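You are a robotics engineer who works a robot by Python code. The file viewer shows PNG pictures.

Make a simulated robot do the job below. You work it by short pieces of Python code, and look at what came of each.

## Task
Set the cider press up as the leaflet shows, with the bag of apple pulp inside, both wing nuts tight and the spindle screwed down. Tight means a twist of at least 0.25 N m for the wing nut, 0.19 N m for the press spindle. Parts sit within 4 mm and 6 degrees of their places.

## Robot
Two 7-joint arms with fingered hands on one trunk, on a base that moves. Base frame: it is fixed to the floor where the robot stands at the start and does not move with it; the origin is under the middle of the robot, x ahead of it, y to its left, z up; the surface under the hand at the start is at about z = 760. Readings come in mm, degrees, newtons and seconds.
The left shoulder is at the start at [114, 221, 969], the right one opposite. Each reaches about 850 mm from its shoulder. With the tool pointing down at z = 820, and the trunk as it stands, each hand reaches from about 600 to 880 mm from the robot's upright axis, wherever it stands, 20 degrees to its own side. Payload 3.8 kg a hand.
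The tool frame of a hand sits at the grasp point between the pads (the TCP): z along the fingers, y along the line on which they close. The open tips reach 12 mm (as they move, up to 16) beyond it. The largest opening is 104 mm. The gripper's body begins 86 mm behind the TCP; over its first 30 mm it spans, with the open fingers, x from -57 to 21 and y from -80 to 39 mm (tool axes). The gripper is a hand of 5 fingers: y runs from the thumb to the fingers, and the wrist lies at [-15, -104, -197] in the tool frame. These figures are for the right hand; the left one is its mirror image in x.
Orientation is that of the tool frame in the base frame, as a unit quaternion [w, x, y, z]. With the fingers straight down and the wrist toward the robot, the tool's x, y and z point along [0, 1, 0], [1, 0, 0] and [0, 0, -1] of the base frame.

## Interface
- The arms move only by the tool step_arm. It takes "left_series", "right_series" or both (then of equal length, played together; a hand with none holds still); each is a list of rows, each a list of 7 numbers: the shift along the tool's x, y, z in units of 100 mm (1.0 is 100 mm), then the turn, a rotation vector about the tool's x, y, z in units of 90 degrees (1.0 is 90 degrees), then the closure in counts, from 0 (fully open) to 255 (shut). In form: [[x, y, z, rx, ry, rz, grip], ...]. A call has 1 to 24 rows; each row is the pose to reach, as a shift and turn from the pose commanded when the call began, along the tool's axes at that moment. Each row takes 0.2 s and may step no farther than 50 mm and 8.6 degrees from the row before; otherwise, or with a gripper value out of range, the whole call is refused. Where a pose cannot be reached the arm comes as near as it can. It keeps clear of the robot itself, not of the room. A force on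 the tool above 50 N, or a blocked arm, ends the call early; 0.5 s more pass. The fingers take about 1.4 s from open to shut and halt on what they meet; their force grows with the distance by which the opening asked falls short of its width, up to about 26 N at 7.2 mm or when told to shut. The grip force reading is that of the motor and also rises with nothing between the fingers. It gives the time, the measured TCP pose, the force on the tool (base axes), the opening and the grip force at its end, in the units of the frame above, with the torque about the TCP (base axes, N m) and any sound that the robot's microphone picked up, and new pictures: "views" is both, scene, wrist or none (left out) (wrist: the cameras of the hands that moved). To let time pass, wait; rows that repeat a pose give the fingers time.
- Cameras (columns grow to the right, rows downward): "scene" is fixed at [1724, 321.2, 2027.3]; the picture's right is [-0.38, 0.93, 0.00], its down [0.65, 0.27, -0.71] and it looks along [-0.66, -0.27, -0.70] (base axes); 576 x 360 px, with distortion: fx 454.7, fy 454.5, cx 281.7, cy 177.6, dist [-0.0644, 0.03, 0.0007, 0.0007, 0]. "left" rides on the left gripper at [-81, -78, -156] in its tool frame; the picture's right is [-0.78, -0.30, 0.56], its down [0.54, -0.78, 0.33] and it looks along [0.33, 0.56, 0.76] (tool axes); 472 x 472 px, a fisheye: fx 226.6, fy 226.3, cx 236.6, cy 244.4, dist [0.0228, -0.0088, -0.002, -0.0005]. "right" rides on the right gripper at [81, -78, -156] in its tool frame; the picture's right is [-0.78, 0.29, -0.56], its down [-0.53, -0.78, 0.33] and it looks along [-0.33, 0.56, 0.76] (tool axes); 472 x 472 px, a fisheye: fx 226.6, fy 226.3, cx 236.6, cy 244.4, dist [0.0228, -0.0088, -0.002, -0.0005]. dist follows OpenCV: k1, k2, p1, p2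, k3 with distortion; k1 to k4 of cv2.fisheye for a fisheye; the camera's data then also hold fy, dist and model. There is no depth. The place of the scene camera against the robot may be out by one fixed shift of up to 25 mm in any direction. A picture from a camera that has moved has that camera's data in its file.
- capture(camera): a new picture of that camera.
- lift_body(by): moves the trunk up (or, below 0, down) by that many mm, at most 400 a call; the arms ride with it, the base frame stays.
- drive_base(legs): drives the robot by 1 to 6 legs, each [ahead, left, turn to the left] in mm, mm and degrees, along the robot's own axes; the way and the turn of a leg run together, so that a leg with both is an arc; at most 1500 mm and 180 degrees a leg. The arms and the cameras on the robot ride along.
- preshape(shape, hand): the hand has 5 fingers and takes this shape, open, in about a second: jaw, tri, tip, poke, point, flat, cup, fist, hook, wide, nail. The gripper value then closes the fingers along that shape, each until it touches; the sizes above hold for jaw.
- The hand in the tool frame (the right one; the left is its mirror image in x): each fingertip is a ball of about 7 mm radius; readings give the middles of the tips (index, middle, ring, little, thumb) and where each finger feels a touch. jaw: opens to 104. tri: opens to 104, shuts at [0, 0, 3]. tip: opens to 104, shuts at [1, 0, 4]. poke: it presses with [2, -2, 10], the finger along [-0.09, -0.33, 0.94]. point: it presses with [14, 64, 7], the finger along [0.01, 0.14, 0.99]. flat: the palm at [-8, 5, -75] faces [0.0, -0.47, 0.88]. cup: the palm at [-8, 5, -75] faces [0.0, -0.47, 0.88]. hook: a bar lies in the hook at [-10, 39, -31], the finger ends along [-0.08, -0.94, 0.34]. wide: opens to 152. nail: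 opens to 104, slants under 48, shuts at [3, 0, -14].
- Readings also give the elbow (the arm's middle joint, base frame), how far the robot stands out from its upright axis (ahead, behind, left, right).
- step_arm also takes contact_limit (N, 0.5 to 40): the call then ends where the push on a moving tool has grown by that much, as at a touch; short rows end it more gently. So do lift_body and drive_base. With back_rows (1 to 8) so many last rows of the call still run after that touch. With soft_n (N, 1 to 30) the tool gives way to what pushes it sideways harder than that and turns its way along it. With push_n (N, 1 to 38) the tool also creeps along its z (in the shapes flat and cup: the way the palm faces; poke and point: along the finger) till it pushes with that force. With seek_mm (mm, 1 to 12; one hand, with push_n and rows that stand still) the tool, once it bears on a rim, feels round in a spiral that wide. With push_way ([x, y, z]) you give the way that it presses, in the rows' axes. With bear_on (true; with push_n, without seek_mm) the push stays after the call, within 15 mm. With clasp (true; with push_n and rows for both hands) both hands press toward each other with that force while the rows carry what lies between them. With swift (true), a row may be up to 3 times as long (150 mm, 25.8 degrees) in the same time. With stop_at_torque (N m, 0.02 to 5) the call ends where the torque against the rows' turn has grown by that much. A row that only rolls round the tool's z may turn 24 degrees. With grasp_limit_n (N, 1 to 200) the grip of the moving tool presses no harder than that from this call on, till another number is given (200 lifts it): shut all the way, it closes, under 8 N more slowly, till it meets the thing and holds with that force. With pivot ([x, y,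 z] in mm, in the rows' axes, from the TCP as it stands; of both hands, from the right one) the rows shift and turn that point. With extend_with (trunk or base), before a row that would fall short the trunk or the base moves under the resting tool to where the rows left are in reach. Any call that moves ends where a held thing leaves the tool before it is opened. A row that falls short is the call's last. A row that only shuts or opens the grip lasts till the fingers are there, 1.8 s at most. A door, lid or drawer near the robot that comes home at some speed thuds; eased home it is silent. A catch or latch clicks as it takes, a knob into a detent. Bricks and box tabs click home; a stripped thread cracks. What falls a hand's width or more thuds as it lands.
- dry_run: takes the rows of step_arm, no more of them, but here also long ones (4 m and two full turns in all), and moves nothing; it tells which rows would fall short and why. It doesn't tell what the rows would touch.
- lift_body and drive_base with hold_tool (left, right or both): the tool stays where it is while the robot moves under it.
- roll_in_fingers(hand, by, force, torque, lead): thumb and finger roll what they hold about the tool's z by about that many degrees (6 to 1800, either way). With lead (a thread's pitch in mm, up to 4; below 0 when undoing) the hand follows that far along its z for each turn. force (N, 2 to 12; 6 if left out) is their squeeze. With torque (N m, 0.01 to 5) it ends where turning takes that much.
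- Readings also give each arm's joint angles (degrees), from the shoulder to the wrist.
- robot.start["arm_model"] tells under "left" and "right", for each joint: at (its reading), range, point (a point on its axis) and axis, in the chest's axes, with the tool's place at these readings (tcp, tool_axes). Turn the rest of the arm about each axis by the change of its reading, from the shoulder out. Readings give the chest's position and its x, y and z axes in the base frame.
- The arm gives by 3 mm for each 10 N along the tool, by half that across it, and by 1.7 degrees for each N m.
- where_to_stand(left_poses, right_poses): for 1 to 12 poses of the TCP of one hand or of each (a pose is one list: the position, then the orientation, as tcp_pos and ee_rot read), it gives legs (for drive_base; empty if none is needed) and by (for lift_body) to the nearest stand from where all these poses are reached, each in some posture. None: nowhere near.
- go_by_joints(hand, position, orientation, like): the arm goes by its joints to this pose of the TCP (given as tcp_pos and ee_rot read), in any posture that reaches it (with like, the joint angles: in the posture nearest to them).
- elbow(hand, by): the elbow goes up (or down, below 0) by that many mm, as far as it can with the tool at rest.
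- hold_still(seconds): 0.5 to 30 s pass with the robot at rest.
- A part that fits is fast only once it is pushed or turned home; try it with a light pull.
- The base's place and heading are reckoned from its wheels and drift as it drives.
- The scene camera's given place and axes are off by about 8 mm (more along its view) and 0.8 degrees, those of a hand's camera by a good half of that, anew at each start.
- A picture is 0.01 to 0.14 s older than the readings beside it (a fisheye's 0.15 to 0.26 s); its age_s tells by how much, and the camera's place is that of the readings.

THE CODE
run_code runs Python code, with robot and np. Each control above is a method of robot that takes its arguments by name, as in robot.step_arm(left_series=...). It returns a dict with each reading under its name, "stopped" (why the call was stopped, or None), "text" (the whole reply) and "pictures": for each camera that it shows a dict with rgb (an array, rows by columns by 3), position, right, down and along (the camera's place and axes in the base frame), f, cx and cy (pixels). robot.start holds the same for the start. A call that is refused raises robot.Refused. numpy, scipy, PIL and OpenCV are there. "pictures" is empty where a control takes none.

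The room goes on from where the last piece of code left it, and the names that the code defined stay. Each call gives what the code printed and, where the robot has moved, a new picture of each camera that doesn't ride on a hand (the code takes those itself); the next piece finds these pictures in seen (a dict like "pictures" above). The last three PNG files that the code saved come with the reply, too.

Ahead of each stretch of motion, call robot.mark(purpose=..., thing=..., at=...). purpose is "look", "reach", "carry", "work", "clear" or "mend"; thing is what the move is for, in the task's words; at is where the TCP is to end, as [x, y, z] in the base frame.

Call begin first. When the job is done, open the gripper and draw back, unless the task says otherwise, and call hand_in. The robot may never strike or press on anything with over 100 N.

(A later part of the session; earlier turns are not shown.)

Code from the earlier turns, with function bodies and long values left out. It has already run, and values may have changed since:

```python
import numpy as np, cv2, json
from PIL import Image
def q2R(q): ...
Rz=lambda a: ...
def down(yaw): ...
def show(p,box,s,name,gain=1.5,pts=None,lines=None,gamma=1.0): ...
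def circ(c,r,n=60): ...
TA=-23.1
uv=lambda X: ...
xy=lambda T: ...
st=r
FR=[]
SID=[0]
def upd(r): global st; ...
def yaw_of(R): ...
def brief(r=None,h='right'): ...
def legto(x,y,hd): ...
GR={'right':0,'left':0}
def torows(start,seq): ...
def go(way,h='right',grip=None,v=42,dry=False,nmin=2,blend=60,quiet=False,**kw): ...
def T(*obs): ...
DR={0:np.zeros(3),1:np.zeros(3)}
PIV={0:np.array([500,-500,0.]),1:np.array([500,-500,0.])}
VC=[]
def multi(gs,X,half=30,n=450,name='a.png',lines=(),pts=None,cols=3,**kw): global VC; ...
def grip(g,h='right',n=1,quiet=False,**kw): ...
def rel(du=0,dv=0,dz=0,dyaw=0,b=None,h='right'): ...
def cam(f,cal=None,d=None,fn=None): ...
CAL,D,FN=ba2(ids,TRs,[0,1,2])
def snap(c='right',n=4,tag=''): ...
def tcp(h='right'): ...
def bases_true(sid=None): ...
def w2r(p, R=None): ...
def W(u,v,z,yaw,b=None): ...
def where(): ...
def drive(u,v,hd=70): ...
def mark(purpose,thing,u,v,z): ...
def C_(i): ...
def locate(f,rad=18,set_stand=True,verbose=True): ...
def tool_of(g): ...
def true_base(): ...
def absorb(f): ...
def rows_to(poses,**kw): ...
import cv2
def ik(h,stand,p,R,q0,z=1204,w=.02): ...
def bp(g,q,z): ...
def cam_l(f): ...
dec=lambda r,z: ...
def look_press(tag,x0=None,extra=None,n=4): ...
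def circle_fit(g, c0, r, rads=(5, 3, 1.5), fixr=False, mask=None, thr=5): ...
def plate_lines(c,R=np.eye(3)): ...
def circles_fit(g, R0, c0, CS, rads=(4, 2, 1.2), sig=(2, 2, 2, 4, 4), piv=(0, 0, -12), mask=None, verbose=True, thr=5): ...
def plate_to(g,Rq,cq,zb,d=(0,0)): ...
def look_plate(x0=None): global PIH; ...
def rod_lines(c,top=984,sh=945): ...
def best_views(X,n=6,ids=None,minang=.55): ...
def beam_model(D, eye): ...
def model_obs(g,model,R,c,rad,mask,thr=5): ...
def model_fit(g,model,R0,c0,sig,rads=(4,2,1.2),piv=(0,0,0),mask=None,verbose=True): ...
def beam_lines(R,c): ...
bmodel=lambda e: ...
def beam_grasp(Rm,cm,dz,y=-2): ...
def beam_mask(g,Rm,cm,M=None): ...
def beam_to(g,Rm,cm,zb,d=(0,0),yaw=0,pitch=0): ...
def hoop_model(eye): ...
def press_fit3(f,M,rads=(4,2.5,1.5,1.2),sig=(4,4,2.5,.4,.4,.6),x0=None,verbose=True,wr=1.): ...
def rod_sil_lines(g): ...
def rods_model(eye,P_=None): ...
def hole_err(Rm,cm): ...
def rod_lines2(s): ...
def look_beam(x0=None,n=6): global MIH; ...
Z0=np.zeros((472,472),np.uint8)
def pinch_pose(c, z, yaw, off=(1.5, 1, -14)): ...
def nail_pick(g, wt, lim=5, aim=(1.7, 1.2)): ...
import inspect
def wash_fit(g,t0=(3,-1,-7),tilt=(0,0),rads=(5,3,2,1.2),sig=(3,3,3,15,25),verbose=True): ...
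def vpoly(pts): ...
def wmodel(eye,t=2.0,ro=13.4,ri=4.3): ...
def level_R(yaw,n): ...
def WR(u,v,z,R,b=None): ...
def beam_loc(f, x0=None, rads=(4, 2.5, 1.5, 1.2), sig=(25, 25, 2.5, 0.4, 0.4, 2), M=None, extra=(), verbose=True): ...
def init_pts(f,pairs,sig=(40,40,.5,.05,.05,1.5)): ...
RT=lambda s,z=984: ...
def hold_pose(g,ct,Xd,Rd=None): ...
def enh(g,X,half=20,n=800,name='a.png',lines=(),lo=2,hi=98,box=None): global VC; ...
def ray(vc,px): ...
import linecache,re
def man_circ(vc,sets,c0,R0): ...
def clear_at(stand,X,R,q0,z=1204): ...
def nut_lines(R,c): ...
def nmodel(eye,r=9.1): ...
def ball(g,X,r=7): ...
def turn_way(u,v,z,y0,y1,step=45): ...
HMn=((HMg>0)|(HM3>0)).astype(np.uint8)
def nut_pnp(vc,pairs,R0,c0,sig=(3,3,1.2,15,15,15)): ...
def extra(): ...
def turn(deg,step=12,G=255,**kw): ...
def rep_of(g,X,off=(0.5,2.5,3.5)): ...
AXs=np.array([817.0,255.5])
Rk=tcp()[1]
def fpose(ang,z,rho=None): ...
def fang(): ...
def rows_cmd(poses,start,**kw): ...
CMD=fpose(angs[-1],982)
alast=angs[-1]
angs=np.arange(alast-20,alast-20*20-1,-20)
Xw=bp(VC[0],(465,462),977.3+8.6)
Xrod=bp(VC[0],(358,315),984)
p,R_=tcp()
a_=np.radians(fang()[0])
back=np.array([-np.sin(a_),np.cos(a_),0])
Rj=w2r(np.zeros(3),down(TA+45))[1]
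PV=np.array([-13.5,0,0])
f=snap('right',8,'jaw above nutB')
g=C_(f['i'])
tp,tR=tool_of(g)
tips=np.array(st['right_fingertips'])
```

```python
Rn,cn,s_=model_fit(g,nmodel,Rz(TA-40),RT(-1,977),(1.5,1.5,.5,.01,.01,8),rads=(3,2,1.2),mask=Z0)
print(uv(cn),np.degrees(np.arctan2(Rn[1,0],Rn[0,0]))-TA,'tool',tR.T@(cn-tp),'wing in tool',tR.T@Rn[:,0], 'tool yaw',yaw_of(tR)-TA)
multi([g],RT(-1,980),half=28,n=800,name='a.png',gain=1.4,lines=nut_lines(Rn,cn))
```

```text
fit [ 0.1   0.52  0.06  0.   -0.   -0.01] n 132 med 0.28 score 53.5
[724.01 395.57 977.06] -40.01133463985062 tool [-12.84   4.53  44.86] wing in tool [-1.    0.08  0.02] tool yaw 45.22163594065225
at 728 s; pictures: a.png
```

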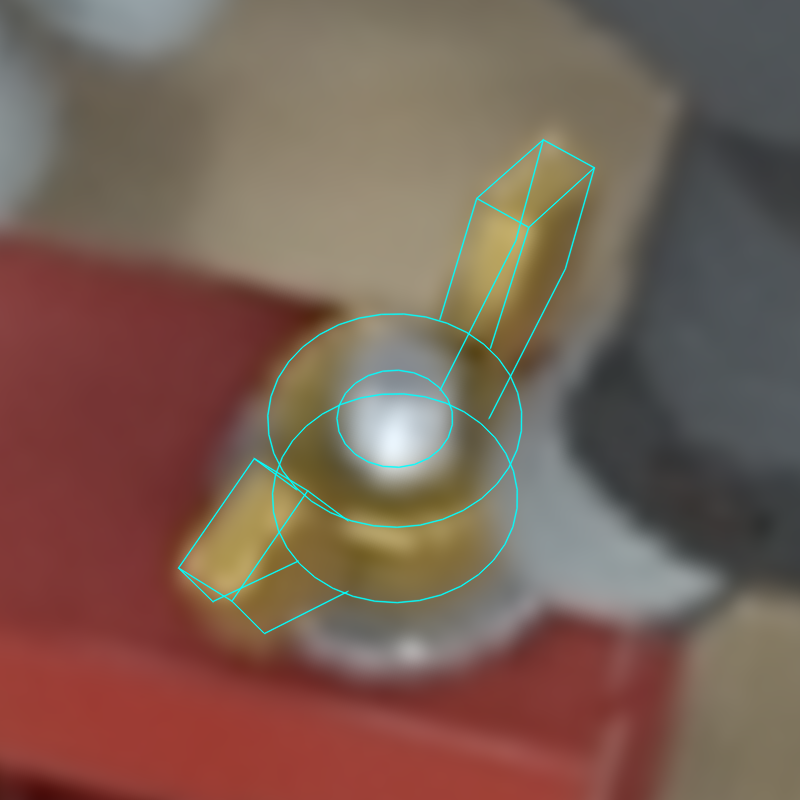

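```python
G=GR['right']
upd(robot.step_arm(right_series=[[.007*a,.015*a,z/100,0,0,0,G] for a,z in ((.8,6),(1,18),(1,28))])); 
upd(robot.step_arm(right_series=[[0,0,z/100,0,0,0,G] for z in (4,8,10.5)],contact_limit=3)); print(st['stopped'],st['right_force'],st['right_tcp_pos'],st.get('right_touch'))
f=snap('right',6,'jaw at nutB'); FN[f['i']]=beam_loc(f,FN[f['i']-1],rads=(4,2,1.2),sig=(5,5,3,.5,.5,.8),M=HMn); g=C_(f['i']); tp,tR=tool_of(g); print(tR.T@(RT(-1,976)-tp))
tips=np.array(st['right_fingertips'])
multi([g],RT(-1,980),half=40,n=800,name='a.png',gain=1.3,lines=[ball(g,tp+tR@(t+[0,2.5,3.5])) for t in tips]+nut_lines(Rn,RT(-1,976)))
```

```text
None [-0.1, -0.1, 0.0] [809.3, 267.4, 984.3] None
frame 239 fn [ 1.7   4.29 -2.36 -0.34 -1.01  0.45] n [239, 58, 110] med 0.25
[-13.59   2.11   7.89]
at 730 s; pictures: scene, a.png
```

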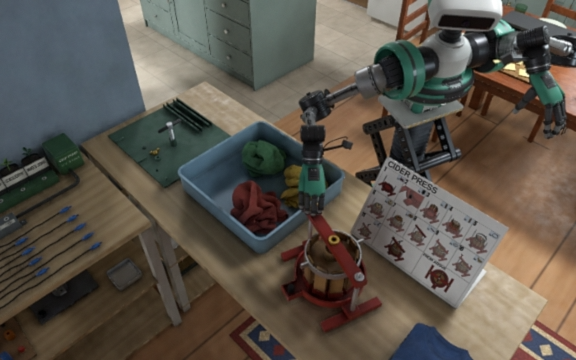

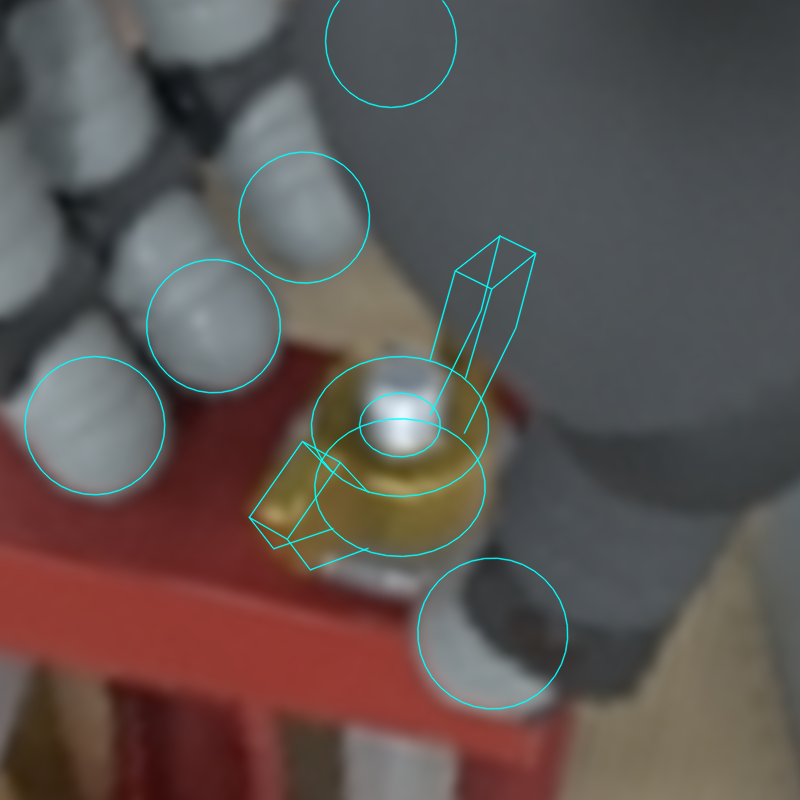

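```python
def axis_torque(pv):
    p,R_=np.array(st['right_tcp_pos']),q2R(st['right_ee_rot']); F=np.array(st['right_force']); Tq=np.array(st['right_ft_torque']); r_=R_@np.array(pv,float)/1000
    return round(float((Tq-np.cross(r_,F))[2]),3)
upd(robot.step_arm(right_series=[[0,0,.01,0,0,0,215]]+[[0,0,.01,0,0,0,255]]*5,grasp_limit_n=200)); GR['right']=255; brief(); print(st['right_fingertips'],'axis torque',axis_torque(PV))
```

```text
t 731.9 stop None | uv [639.6 562.4 984.1] yaw 56.5 zaxis [ 0.01  0.   -1.  ] F [-1.7, -2.1, 1.0] T [0.11, -0.14, 0.12] open 9.9 gf 26.1
   q [-35.8, 45.9, 69.1, 108.0, 62.9, -77.6, -0.6] elbow [ 403.  231. 1050.] base [115.1, 354.8, 58.5] chestz 1204.7
   >> right_touch: [[4.6, 2.0, 2.5], [-12.4, 11.3, 10.6], -, -, [1.6, -1.6, 1.1]]
   >> right joints allow a turn about the tool's z of: [110.0, -160.0]
   >> stops so far: 1
[[4.2, 6.3, 2.4], [-10.7, 14.8, 4.0], [-27.1, 7.6, -0.1], [-42.9, 9.2, -11.9], [1.3, -7.1, 0.1]] axis torque 0.155
at 732 s; pictures: scene
```

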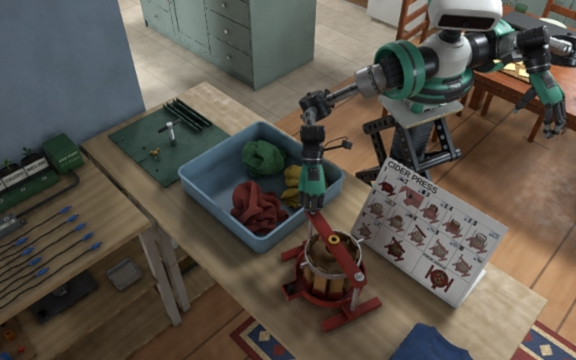

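```python
f=snap('right',6,'jaw shut nutB'); FN[f['i']]=beam_loc(f,FN[f['i']-1],rads=(4,2,1.2),sig=(5,5,3,.5,.5,.8),M=HMn); g=C_(f['i']); tp,tR=tool_of(g); print(tR.T@(RT(-1,976)-tp))
tips=np.array(st['right_fingertips'])
multi([g,g],RT(-1,978),half=30,n=700,name='a.png',gain=1.4,cols=2)
multi([g],RT(-1,978),half=30,n=700,name='b.png',gain=1.4,lines=[ball(g,tp+tR@(t+[0,2.5,3.5])) for t in tips]+[circ(RT(-1,966),13.4,48)],pts=[tp+tR@(np.array(t)+[0,2.5,3.5]) for t in st['right_touch'] if t])
```

```text
frame 240 fn [-0.28  4.41 -1.61 -0.26 -1.02  0.37] n [224, 55, 106] med 0.26
[-13.41   2.81   6.44]
at 732 s; pictures: a.png, b.png
```

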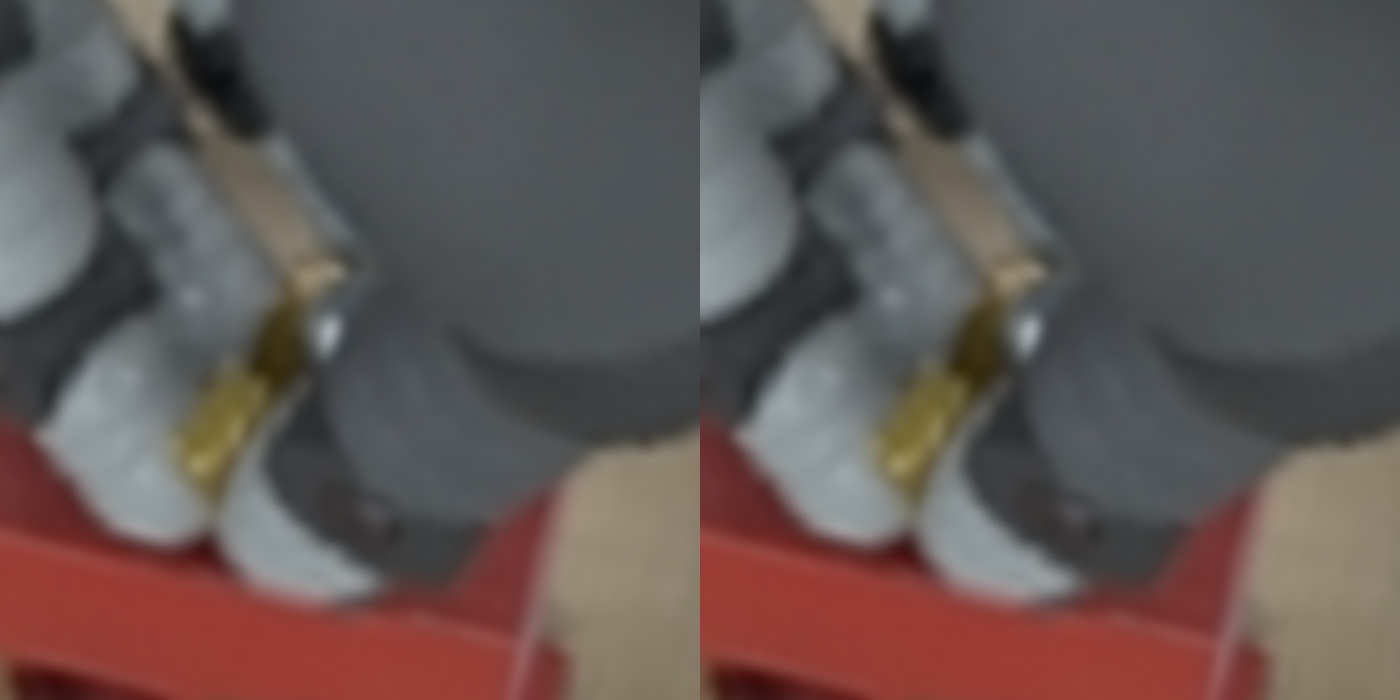

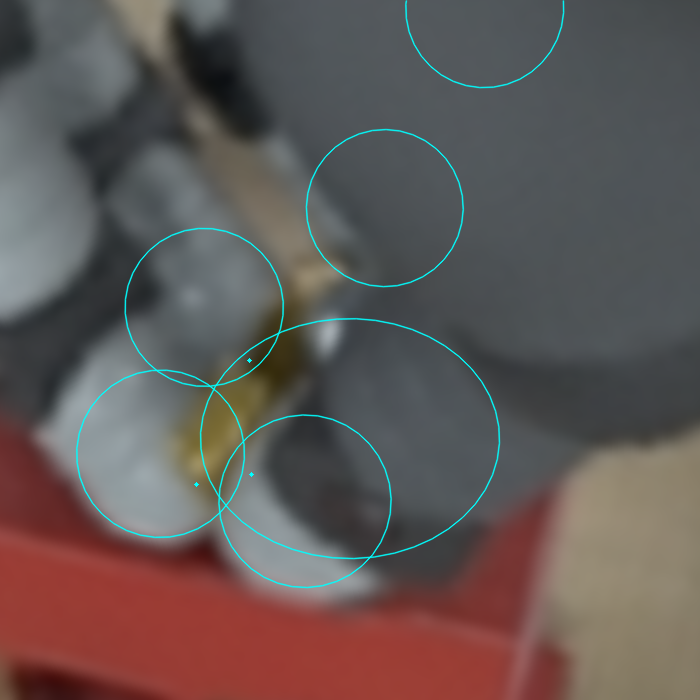

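```python
upd(robot.step_arm(right_series=[[0,0,0,0,0,0,205],[0,0,-.025,0,0,0,205]]+[[0,0,-.025,0,0,0,255]]*5)); brief(); print(st['right_fingertips'],'axis torque',axis_torque(PV))
```

```text
t 734.7 stop None | uv [636.6 564.5 984.7] yaw 56.6 zaxis [ 0. -0. -1.] F [-4.9, 4.2, -0.9] T [-0.05, -0.03, 0.15] open 2.4 gf 25.7
   q [-35.8, 46.1, 69.0, 108.1, 63.2, -78.1, -0.5] elbow [ 402.  234. 1050.] base [115.0, 354.9, 58.5] chestz 1202.6
   >> right_touch: [[4.3, 0.7, -4.0], [-13.2, 8.2, 2.5], [-26.1, 2.0, -0.4], -, [-1.9, -1.1, 0.9]]
   >> right joints allow a turn about the tool's z of: [110.0, -160.0]
   >> stops so far: 1
[[5.4, -1.6, 2.5], [-11.3, 12.3, 3.0], [-28.4, 5.7, -0.5], [-43.0, 4.3, -12.4], [-2.1, -4.4, -0.6]] axis torque 0.174
at 735 s; pictures: scene
```

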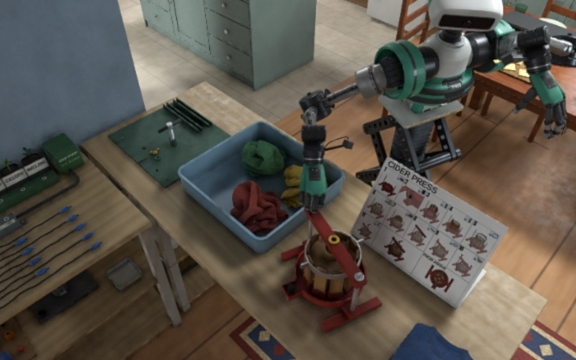

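```python
PV=np.array([-15.5,0,0])
turn(25,step=2.5,stop_at_torque=.18,pivot=list(PV)); brief(); print(st['right_fingertips'],'axis torque',axis_torque(PV))
```

```text
t 737.2 stop None | uv [640.9 569.6 984.4] yaw 32.0 zaxis [-0. -0. -1.] F [-6.0, 1.2, -1.1] T [-0.03, 0.02, 0.17] open 1.0 gf 26.4
   q [-35.6, 47.8, 64.9, 113.1, 46.5, -82.3, 29.8] elbow [ 409.  237. 1052.] base [115.1, 354.7, 58.5] chestz 1202.5
   >> right_touch: [-, [-12.1, 7.8, 3.6], [-26.5, 1.2, 0.4], -, [1.2, -0.9, 1.5]]
   >> right joints allow a turn about the tool's z of: [90.0, -190.0]
   >> stops so far: 1
[[6.9, -3.5, 0.9], [-9.7, 11.6, 3.9], [-28.4, 5.7, -0.5], [-42.5, 4.3, -12.4], [0.1, -5.6, 1.9]] axis torque 0.259
at 737 s; pictures: scene
```

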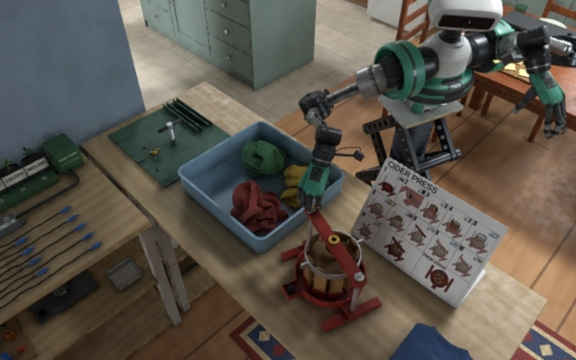

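```python
PV=np.array([-14.5,0,0])
rows=[[0,0,0,0,0,a/90,255] for a in list(np.arange(3,31,3))+[30,30,30]]
upd(robot.step_arm(right_series=rows,stop_at_torque=.14,pivot=list(PV))); brief(); print(st['right_fingertips'],'axis torque',axis_torque(PV))
```

```text
t 741.1 stop None | uv [649.7 572.5 983.9] yaw 2.2 zaxis [-0. -0. -1.] F [-6.7, 5.1, 0.4] T [-0.08, 0.05, 0.26] open 1.2 gf 26.2
   q [-32.1, 55.3, 56.5, 111.7, 33.7, -96.4, 62.4] elbow [ 433.  266. 1068.] base [115.1, 354.8, 58.5] chestz 1203.3
   >> right_touch: [-, [-12.9, 8.2, 3.2], [-28.0, 2.9, 0.5], -, [0.4, -2.9, 2.6]]
   >> right joints allow a turn about the tool's z of: [60.0, -210.0]
   >> stops so far: 1
[[4.7, -5.3, 0.3], [-12.4, 12.3, 3.6], [-27.5, 7.2, -0.8], [-42.5, 4.3, -12.4], [-0.9, -6.1, 2.5]] axis torque 0.377
at 741 s; pictures: scene
```

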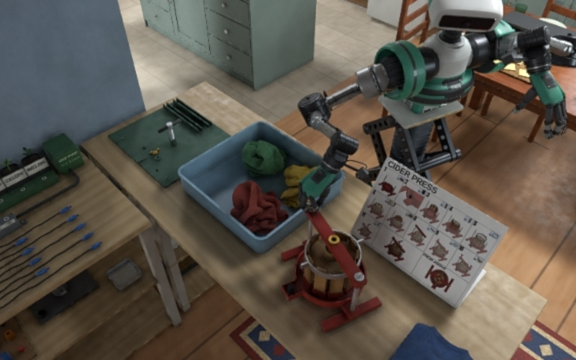

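```python
mark('clear','wing nut',724,395,1040)
grip(175,quiet=True); print(st['right_force'],st.get('right_touch'))
go([rel(0,0,30,0,8),rel(10,0,60,10)],v=24)
f=snap('right',8,'nut B done'); FN[f['i']]=beam_loc(f,np.array([2,8,0,-.4,-.3,0]),rads=(6,3,2,1.2),sig=(6,6,3,.5,.5,.8),M=HMn); g=C_(f['i'])
multi([g],RT(-1,978),half=30,n=500,name='b.png',gain=1.3)
gs=[C_(201),C_(213),C_(221)]
multi(gs,xy([812,-362,800]),half=70,n=600,name='a.png',gain=1.5,cols=3)
```

```text
[-1.1, -1.2, -0.8] None
t 744.5 stop None | uv [ 661.6  571.1 1046.1] yaw 11.7 zaxis [-0. -0. -1.] F [-0.4, -0.2, -0.3] T [0.01, 0.0, 0.03] open 34.4 gf 0.0
   q [-29.3, 57.9, 64.9, 109.8, 39.5, -98.3, 47.9] elbow [ 442.  274. 1078.] base [115.1, 354.8, 58.5] chestz 1201.7
   >> right joints allow a turn about the tool's z of: [40.0, -160.0]
   >> stops so far: 1
frame 241 fn [ 3.06  8.32 -0.73 -0.1  -0.05 -0.29] n [287, 81, 76] med 0.23
at 745 s; pictures: scene, b.png, a.png
```

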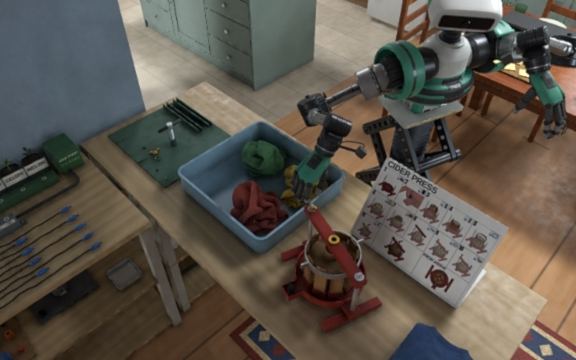

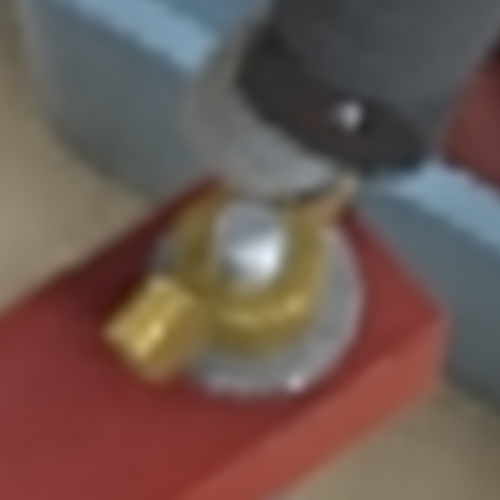

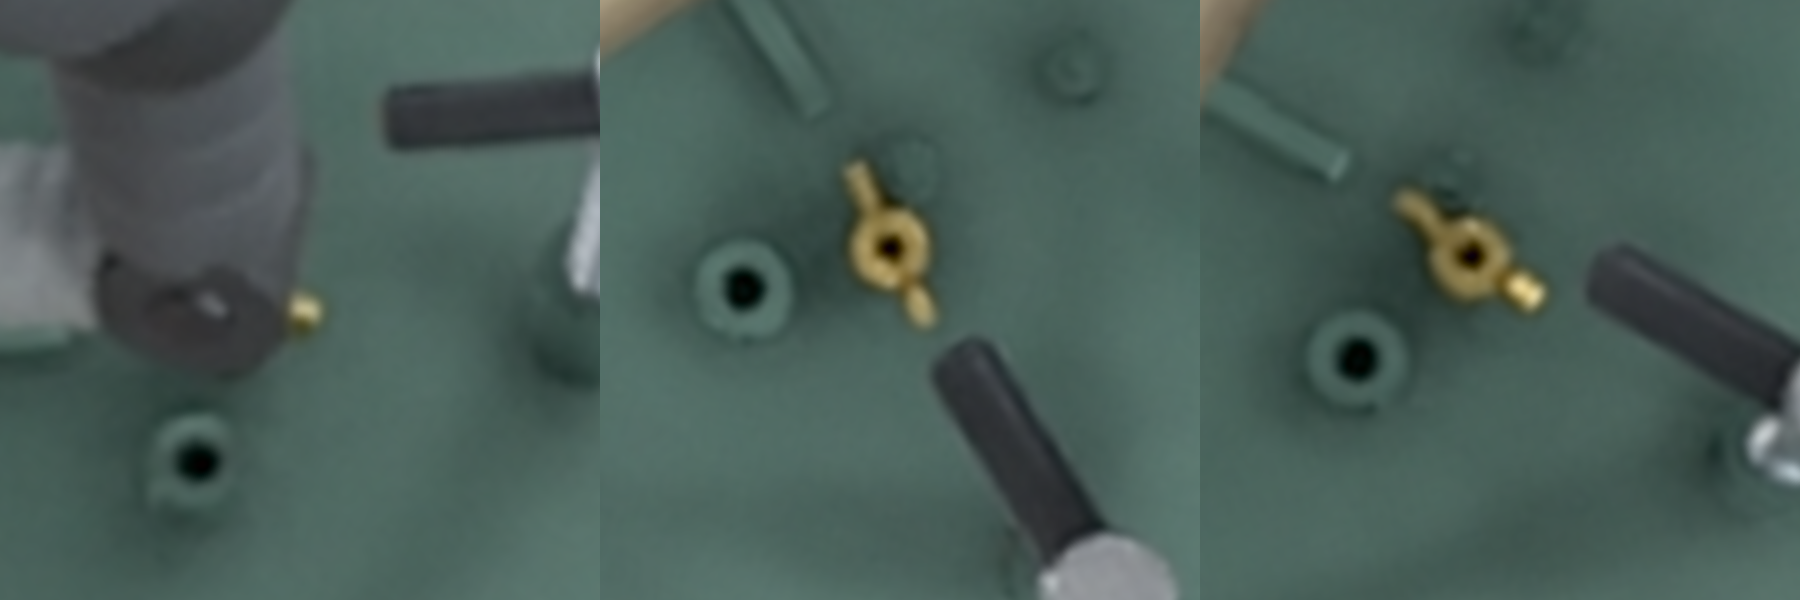

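```python
print('ring top',T((VC[0],(198,461)),(VC[1],(744,288)),(VC[2],(1358,359))))
print('handle end',T((VC[0],(385,120)),(VC[1],(956,354)),(VC[2],(1603,266))))
print('nut',T((VC[1],(890,247)),(VC[2],(1470,256))), uv(bp(VC[1],(890,247),775.5)),uv(bp(VC[2],(1470,256),775.5)))
print('wing top near',T((VC[0],(303,312)),(VC[1],(920,308)),(VC[2],(1525,292))))
print('wings',uv(bp(VC[1],(857,177),784)),uv(bp(VC[1],(920,308),784)),uv(bp(VC[2],(1412,204),784)),uv(bp(VC[2],(1525,292),784)))
print('ring r',np.linalg.norm(bp(VC[1],(696,288),780)-bp(VC[1],(793,288),780))/2)
print('peg',uv(bp(VC[1],(910,165),768)),uv(bp(VC[2],(1450,172),768)))
print('bar end',uv(bp(VC[1],(818,108),772)),uv(bp(VC[2],(1340,165),772)))
g2=cam(FR[202],fn=FN[202]) if 202 in FN else cam(FR[202]); g3=C_(203)
multi([g2,g3,C_(205) if 205 in FN else cam(FR[205],fn=FN[204])],xy([828,-345,772]),half=45,n=550,name='a.png',gain=2,cols=3)
```

```text
ring top (array([ 837.5, -333.9,  776.8]), array([1.3, 1.6, 1.8]))
handle end (array([ 792.3, -364.1,  866.9]), array([1.9, 2.4, 2.5]))
nut (array([ 822.8, -366.4,  805.2]), array([0.2, 0.2])) [ 826.45 -368.38  775.5 ] [ 826.46 -371.97  775.5 ]
wing top near (array([ 809.6, -367.6,  784.5]), array([1.1, 1.8, 1.9]))
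wings [ 844.38 -370.25  784.  ] [ 808.96 -365.96  784.  ] [ 844.32 -374.35  784.  ] [ 809.25 -369.51  784.  ]
ring r 11.901344229722868
peg [ 842.35 -384.44  768.  ] [ 843.17 -389.68  768.  ]
bar end [ 866.55 -372.23  772.  ] [ 867.48 -376.1   772.  ]
at 745 s; pictures: a.png
```

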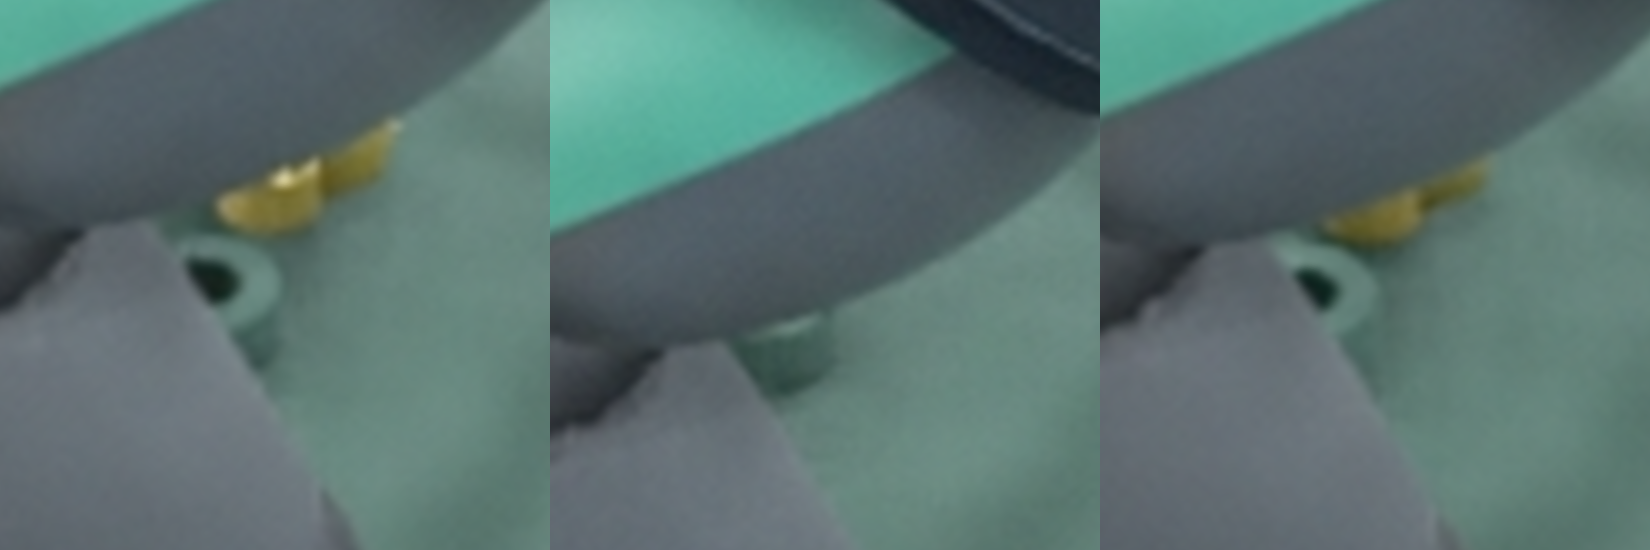

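```python
for stand in ((30,-400,70),(30,-340,70),(30,-280,70)):
    for z in (781,1030):
        q,e,P_=ik('right',np.array(stand,float),xy([826.5,-369,z]),down(TA+73),[-22,53,73,96,75,-95,-29]); print(stand,z,q.round(),round(e,1),P_[3].round(),P_[5].round())
b=true_base()
for off in ((796,31),(796,-29),(796,-89)):
    poses=[W(b[0]+760,b[1]+20,1046,35),W(b[0]+off[0],b[1]+off[1],1040,73),W(b[0]+off[0],b[1]+off[1],900,73),W(b[0]+off[0],b[1]+off[1],778,73)]
    r=robot.dry_run(right_series=torows(tcp(),[(p[0],p[1],170) for p in poses])); print(off,r['text'].split('\nright fingertips')[0])
```

```text
(30, -400, 70) 781 [ 14.  54.  44.  31.  66. -71. -79.] 0.1 [ 490. -475. 1055.] [ 810. -473.  978.]
(30, -400, 70) 1030 [-16.  70.  62.  58.  82. -88. -52.] 0.0 [ 502. -541. 1132.] [ 810. -473. 1227.]
(30, -340, 70) 781 [ 12.  59.  50.  20.  67. -73. -89.] 0.2 [ 499. -429. 1077.] [ 810. -473.  978.]
(30, -340, 70) 1030 [-19.  68.  73.  54.  78. -93. -59.] 0.0 [ 497. -492. 1129.] [ 810. -473. 1227.]
(30, -280, 70) 781 [  8.  63.  56.  11.  68. -73. -97.] 7.0 [ 504. -384. 1098.] [ 800. -469.  981.]
(30, -280, 70) 1030 [-24.  69.  83.  46.  75. -97. -67.] 0.0 [ 495. -440. 1138.] [ 810. -473. 1227.]
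(796, 31) every row is in reach
(796, -29) every row is in reach
(796, -89) every row is in reach
at 745 s; pictures: scene
```

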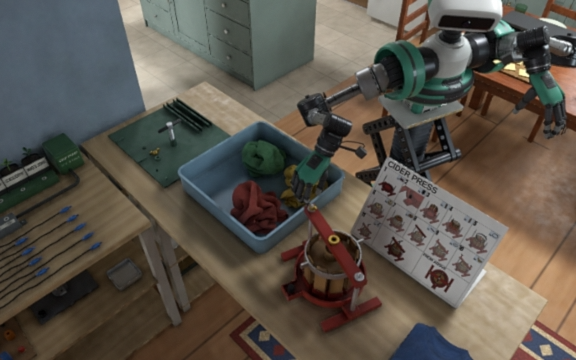

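```python
mark('reach','wing nut',826.5,-369,772)
upd(robot.preshape(shape='tri',hand='right')); GR['right']=0
# the stand's drift as seen at this hand yaw
absorb(f)
drive(22,-425)
f=snap('right',6,'mat nut A'); g=locate(f,rad=25); print(where(),true_base())
multi([g],xy([812,-362,800]),half=80,n=800,name='a.png',lines=nut_lines(Rz(TA-7.3),xy([826.5,-369,775.5]))+[circ(xy([837,-334,778]),12,32)])
```

```text
t 753.2 stop stopped in leg 1: the robot was blocked (the scanner: something stands in the base's way); the commanded pose is now the measured one | uv [ 768.8   99.7 1040.2] yaw 11.9 zaxis [ 0.  0. -1.] F [-0.2, 0.1, -0.4] T [0.03, 0.01, -0.02] open 103.0 gf 0.0
   q [-29.4, 57.8, 64.8, 109.8, 39.4, -98.2, 48.0] elbow [ 547. -197. 1079.] base [27.1, -124.6, 59.1] chestz 1198.1
   >> stops so far: 2
   >> stopped in leg 1: the robot was blocked (the scanner: something stands in the base's way); the commanded pose is now the measured one
base [  73.81 -103.98   82.2 ] sid 37
frame 242 inl 132 near 0 med 0.74 drift [ -77.84 -145.81  -11.7 ] fn [ 0.01  0.    0.47 -0.09 -0.03  0.  ]
[ 754.54  -65.15 1039.01    0.32] [  32.55 -123.49   70.5 ]
at 753 s; pictures: scene, a.png
```

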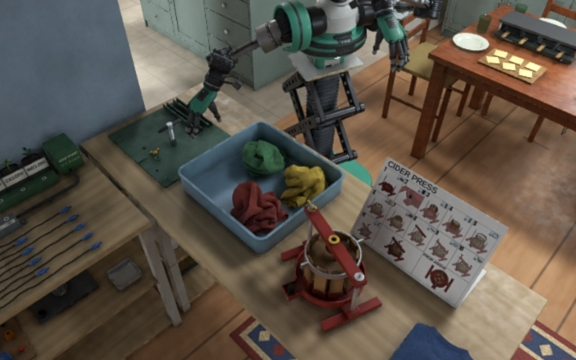

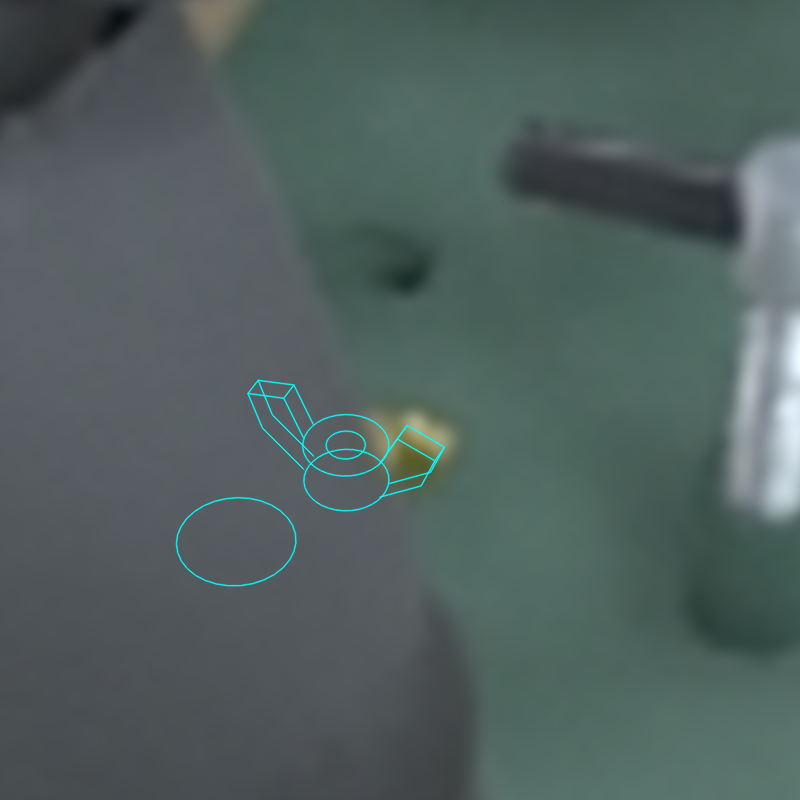

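```python
drive(17,-425)
f=snap('right',6,'mat nut A'); g=locate(f,rad=25); print(where(),true_base())
multi([g],xy([812,-362,800]),half=80,n=800,name='a.png',lines=nut_lines(Rz(TA-7.3),xy([826.5,-369,775.5]))+[circ(xy([837,-334,778]),12,32)])
```

```text
t 756.0 stop stopped in leg 1: the robot was blocked (the scanner: something stands in the base's way); the commanded pose is now the measured one | uv [ 770.5   91.  1040.8] yaw 11.9 zaxis [ 0.  0. -1.] F [0.2, -1.4, 0.0] T [-0.01, 0.0, 0.02] open 103.0 gf 0.0
   q [-29.4, 57.8, 64.8, 109.8, 39.4, -98.2, 48.0] elbow [ 551. -206. 1080.] base [26.6, -132.2, 59.4] chestz 1197.6
   >> stops so far: 3
   >> stopped in leg 1: the robot was blocked (the scanner: something stands in the base's way); the commanded pose is now the measured one
base [  76.33 -111.16   82.5 ] sid 38
frame 243 inl 132 near 0 med 0.66 drift [ -78.62 -148.01  -11.66] fn [ 0.   -0.    0.36 -0.11 -0.06  0.  ]
[ 757.56  -74.95 1038.8     0.33] [  35.55 -133.64   70.84]
at 756 s; pictures: scene, a.png
```

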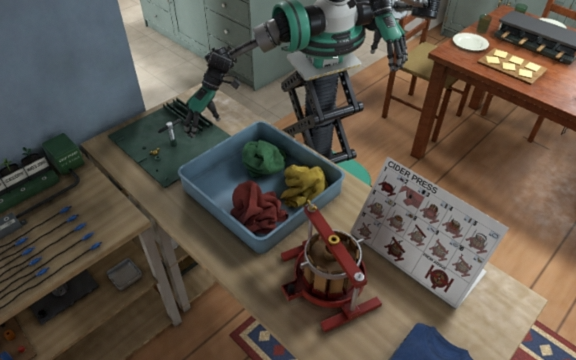

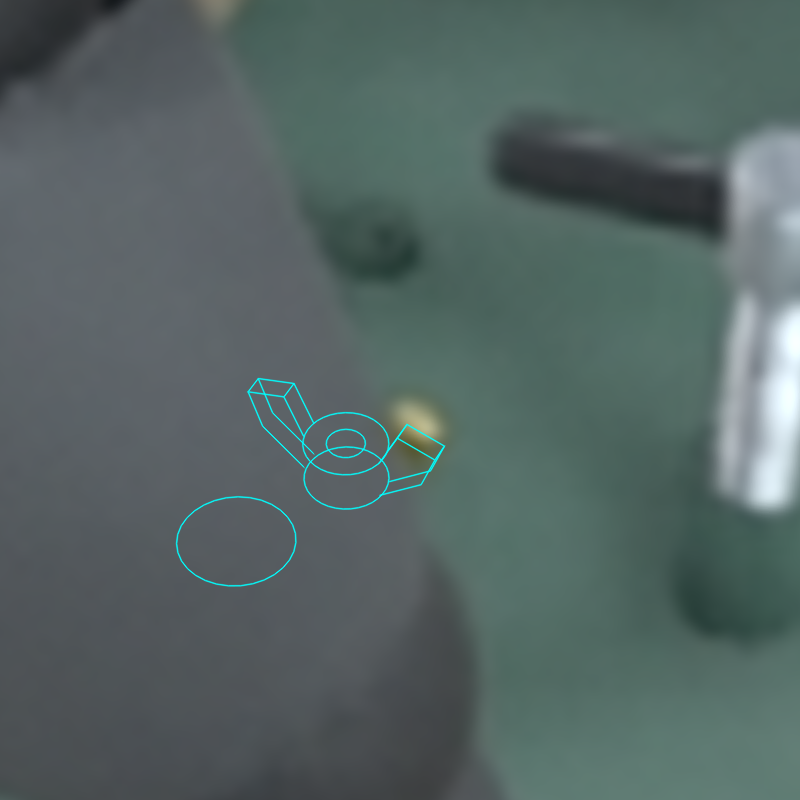

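```python
fl=snap('left',3,'left look'); Image.fromarray(np.clip(cv2.resize(fl['f32'],(944,944),interpolation=cv2.INTER_CUBIC)*1.2,0,255).astype(np.uint8)).save('a.png')
show(g,(0,0,472,472),2,'b.png',gain=1.3)
fs=snap('scene',4,'scene'); Image.fromarray(np.clip(cv2.resize(fs['f32'][0:260,200:460],(1040,1040),interpolation=cv2.INTER_CUBIC)*1.5,0,255).astype(np.uint8)).save('c.png')
print(st['text'])
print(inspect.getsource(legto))
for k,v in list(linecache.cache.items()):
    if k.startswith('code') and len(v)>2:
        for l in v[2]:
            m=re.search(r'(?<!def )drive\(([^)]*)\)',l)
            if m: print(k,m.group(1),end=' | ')
```

```text
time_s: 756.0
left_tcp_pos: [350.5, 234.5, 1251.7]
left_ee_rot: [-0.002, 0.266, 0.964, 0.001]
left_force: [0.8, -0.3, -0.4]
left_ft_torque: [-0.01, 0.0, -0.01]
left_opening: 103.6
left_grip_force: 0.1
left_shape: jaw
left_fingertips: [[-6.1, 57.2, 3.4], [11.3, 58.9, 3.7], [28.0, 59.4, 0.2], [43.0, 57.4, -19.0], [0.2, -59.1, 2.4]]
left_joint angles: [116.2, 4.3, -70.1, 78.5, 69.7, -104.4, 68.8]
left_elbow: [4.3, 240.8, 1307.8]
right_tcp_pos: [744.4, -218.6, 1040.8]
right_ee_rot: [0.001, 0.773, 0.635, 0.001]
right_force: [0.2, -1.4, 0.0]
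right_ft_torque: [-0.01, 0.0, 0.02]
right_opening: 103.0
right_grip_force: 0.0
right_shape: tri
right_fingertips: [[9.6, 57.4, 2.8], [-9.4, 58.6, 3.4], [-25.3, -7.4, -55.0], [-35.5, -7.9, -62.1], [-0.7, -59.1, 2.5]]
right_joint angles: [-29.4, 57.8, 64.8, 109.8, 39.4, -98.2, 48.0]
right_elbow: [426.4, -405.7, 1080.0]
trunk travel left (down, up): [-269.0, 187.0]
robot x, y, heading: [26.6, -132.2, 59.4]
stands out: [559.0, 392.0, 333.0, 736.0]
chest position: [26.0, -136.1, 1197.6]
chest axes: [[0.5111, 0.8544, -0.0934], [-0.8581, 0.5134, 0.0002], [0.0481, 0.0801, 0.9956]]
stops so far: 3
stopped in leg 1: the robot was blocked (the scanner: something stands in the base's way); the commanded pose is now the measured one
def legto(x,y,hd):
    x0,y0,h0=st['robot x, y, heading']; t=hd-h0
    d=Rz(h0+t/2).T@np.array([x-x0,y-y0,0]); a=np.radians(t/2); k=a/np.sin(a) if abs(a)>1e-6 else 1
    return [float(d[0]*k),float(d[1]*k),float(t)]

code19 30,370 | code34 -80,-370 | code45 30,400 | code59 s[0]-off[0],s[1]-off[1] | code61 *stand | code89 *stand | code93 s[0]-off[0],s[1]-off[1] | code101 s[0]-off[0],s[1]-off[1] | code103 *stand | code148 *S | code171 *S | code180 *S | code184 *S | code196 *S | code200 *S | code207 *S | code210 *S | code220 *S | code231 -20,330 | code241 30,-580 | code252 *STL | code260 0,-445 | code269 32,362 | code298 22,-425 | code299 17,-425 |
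at 756 s; pictures: a.png, b.png, c.png
```

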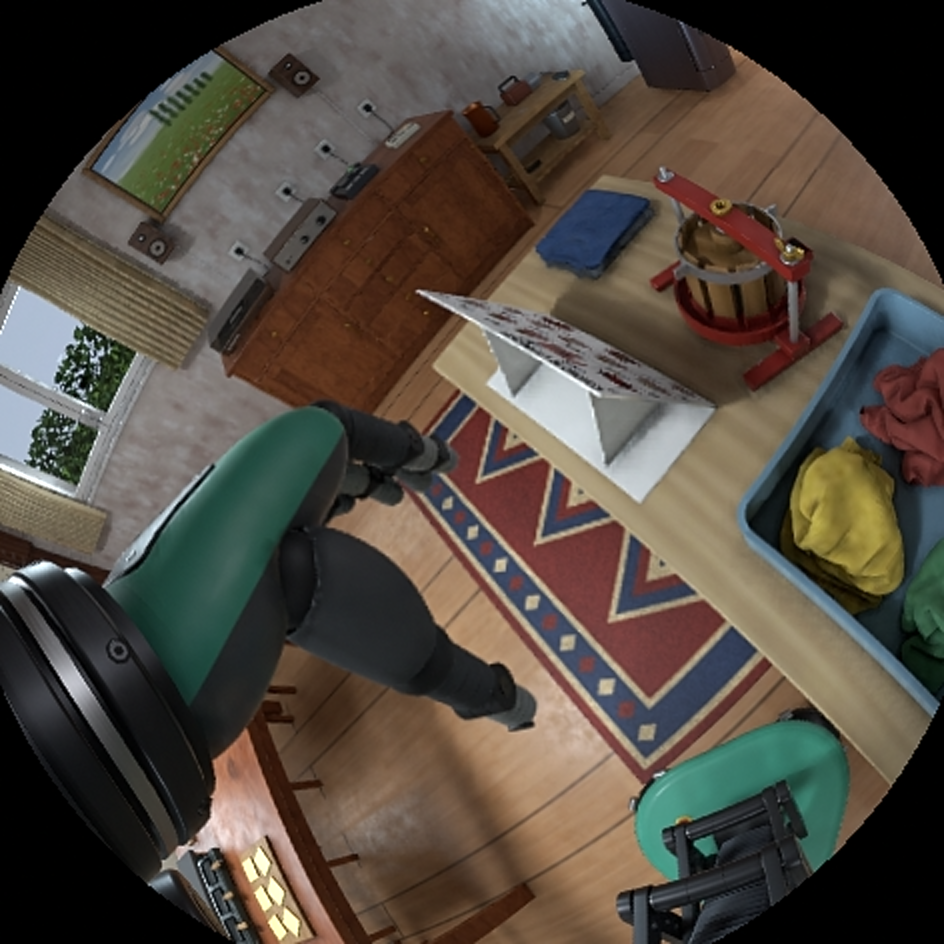

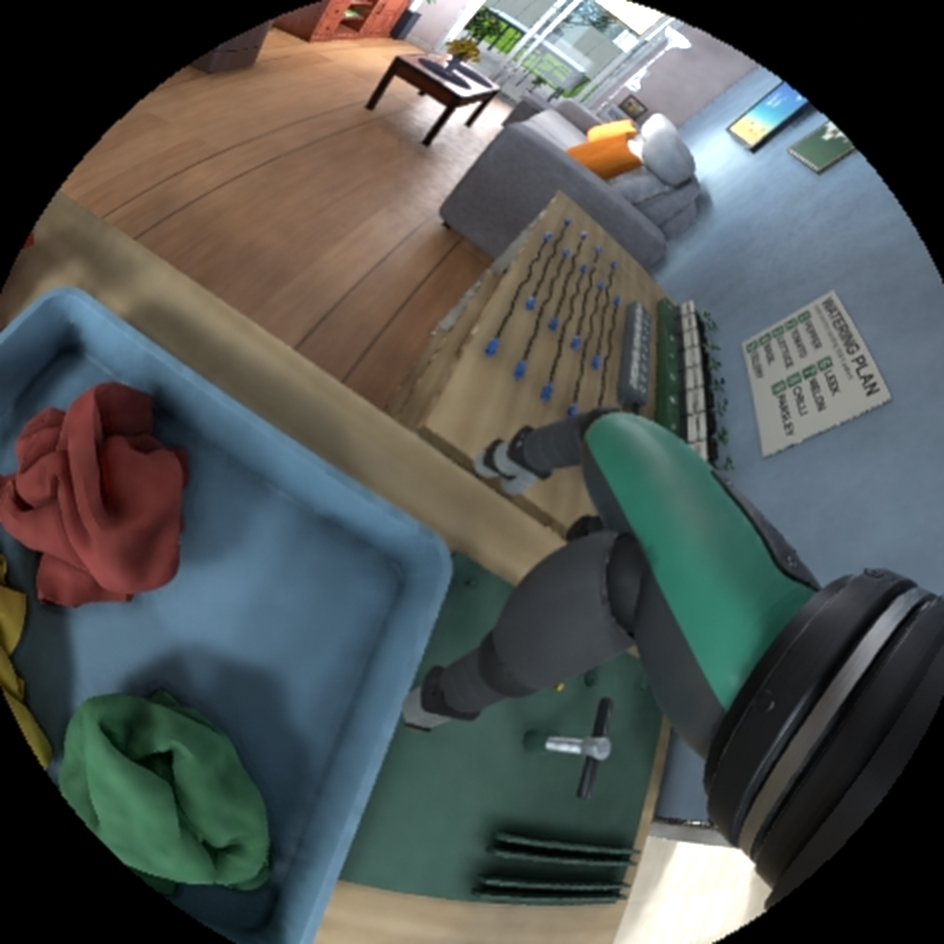

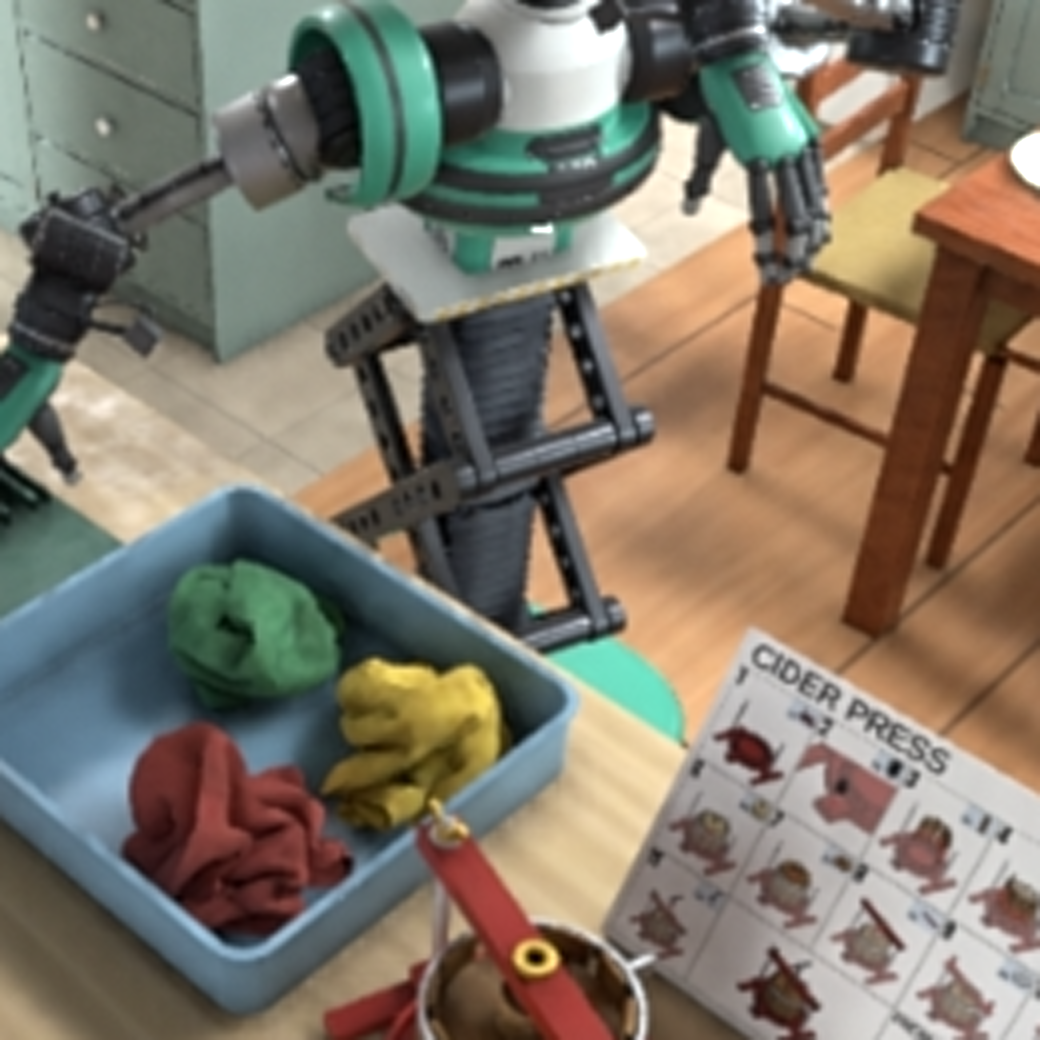

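```python
def drive2(pts,hd=70):
    Rd,td=bases_true(); s0=SID[0]; x0,y0,h0=st['robot x, y, heading']; legs=[]; h1=hd+TA-DR[s0][2]
    for k,(u,v) in enumerate(pts):
        t=w2r(xy([u,v,0])); hh=h1 if k==len(pts)-1 else h0; tt=hh-h0; d_=Rz(h0+tt/2).T@np.array([t[0]-x0,t[1]-y0,0]); legs.append([float(d_[0]),float(d_[1]),float(tt)]); x0,y0,h0=t[0],t[1],hh
    upd(robot.drive_base(legs=legs)); SID[0]+=1
    p,_=tcp(); s=SID[0]; PIV[s]=np.array([p[0],p[1],0]); DR[s]=np.r_[(Rd@PIV[s]+td-PIV[s])[:2],DR[s0][2]]; brief(); print('sid',s)
drive2([(-5,-150),(10,-425)])
f=snap('right',6,'mat nut A'); g=locate(f,rad=25); print(where(),true_base())
multi([g],xy([812,-362,800]),half=80,n=800,name='a.png',lines=nut_lines(Rz(TA-7.3),xy([826.5,-369,775.5]))+[circ(xy([837,-334,778]),12,32)])
```

```text
t 759.4 stop None | uv [ 804.2 -208.8 1040. ] yaw 11.2 zaxis [ 0.  0. -1.] F [-0.6, 0.4, 0.3] T [0.03, 0.02, 0.01] open 103.0 gf 0.2
   q [-29.4, 57.8, 64.8, 109.8, 39.4, -98.2, 48.0] elbow [ 582. -506. 1078.] base [-58.0, -418.9, 58.4] chestz 1197.1
   >> stops so far: 3
sid 39
frame 246 inl 247 near 3 med 0.42 drift [-132.58 -126.02  -11.91] fn [ 0.   -0.    0.69  0.04  0.01 -0.  ]
[ 731.74 -376.93 1040.3    -0.71] [  12.29 -428.62   69.59]
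at 759 s; pictures: scene, a.png
```

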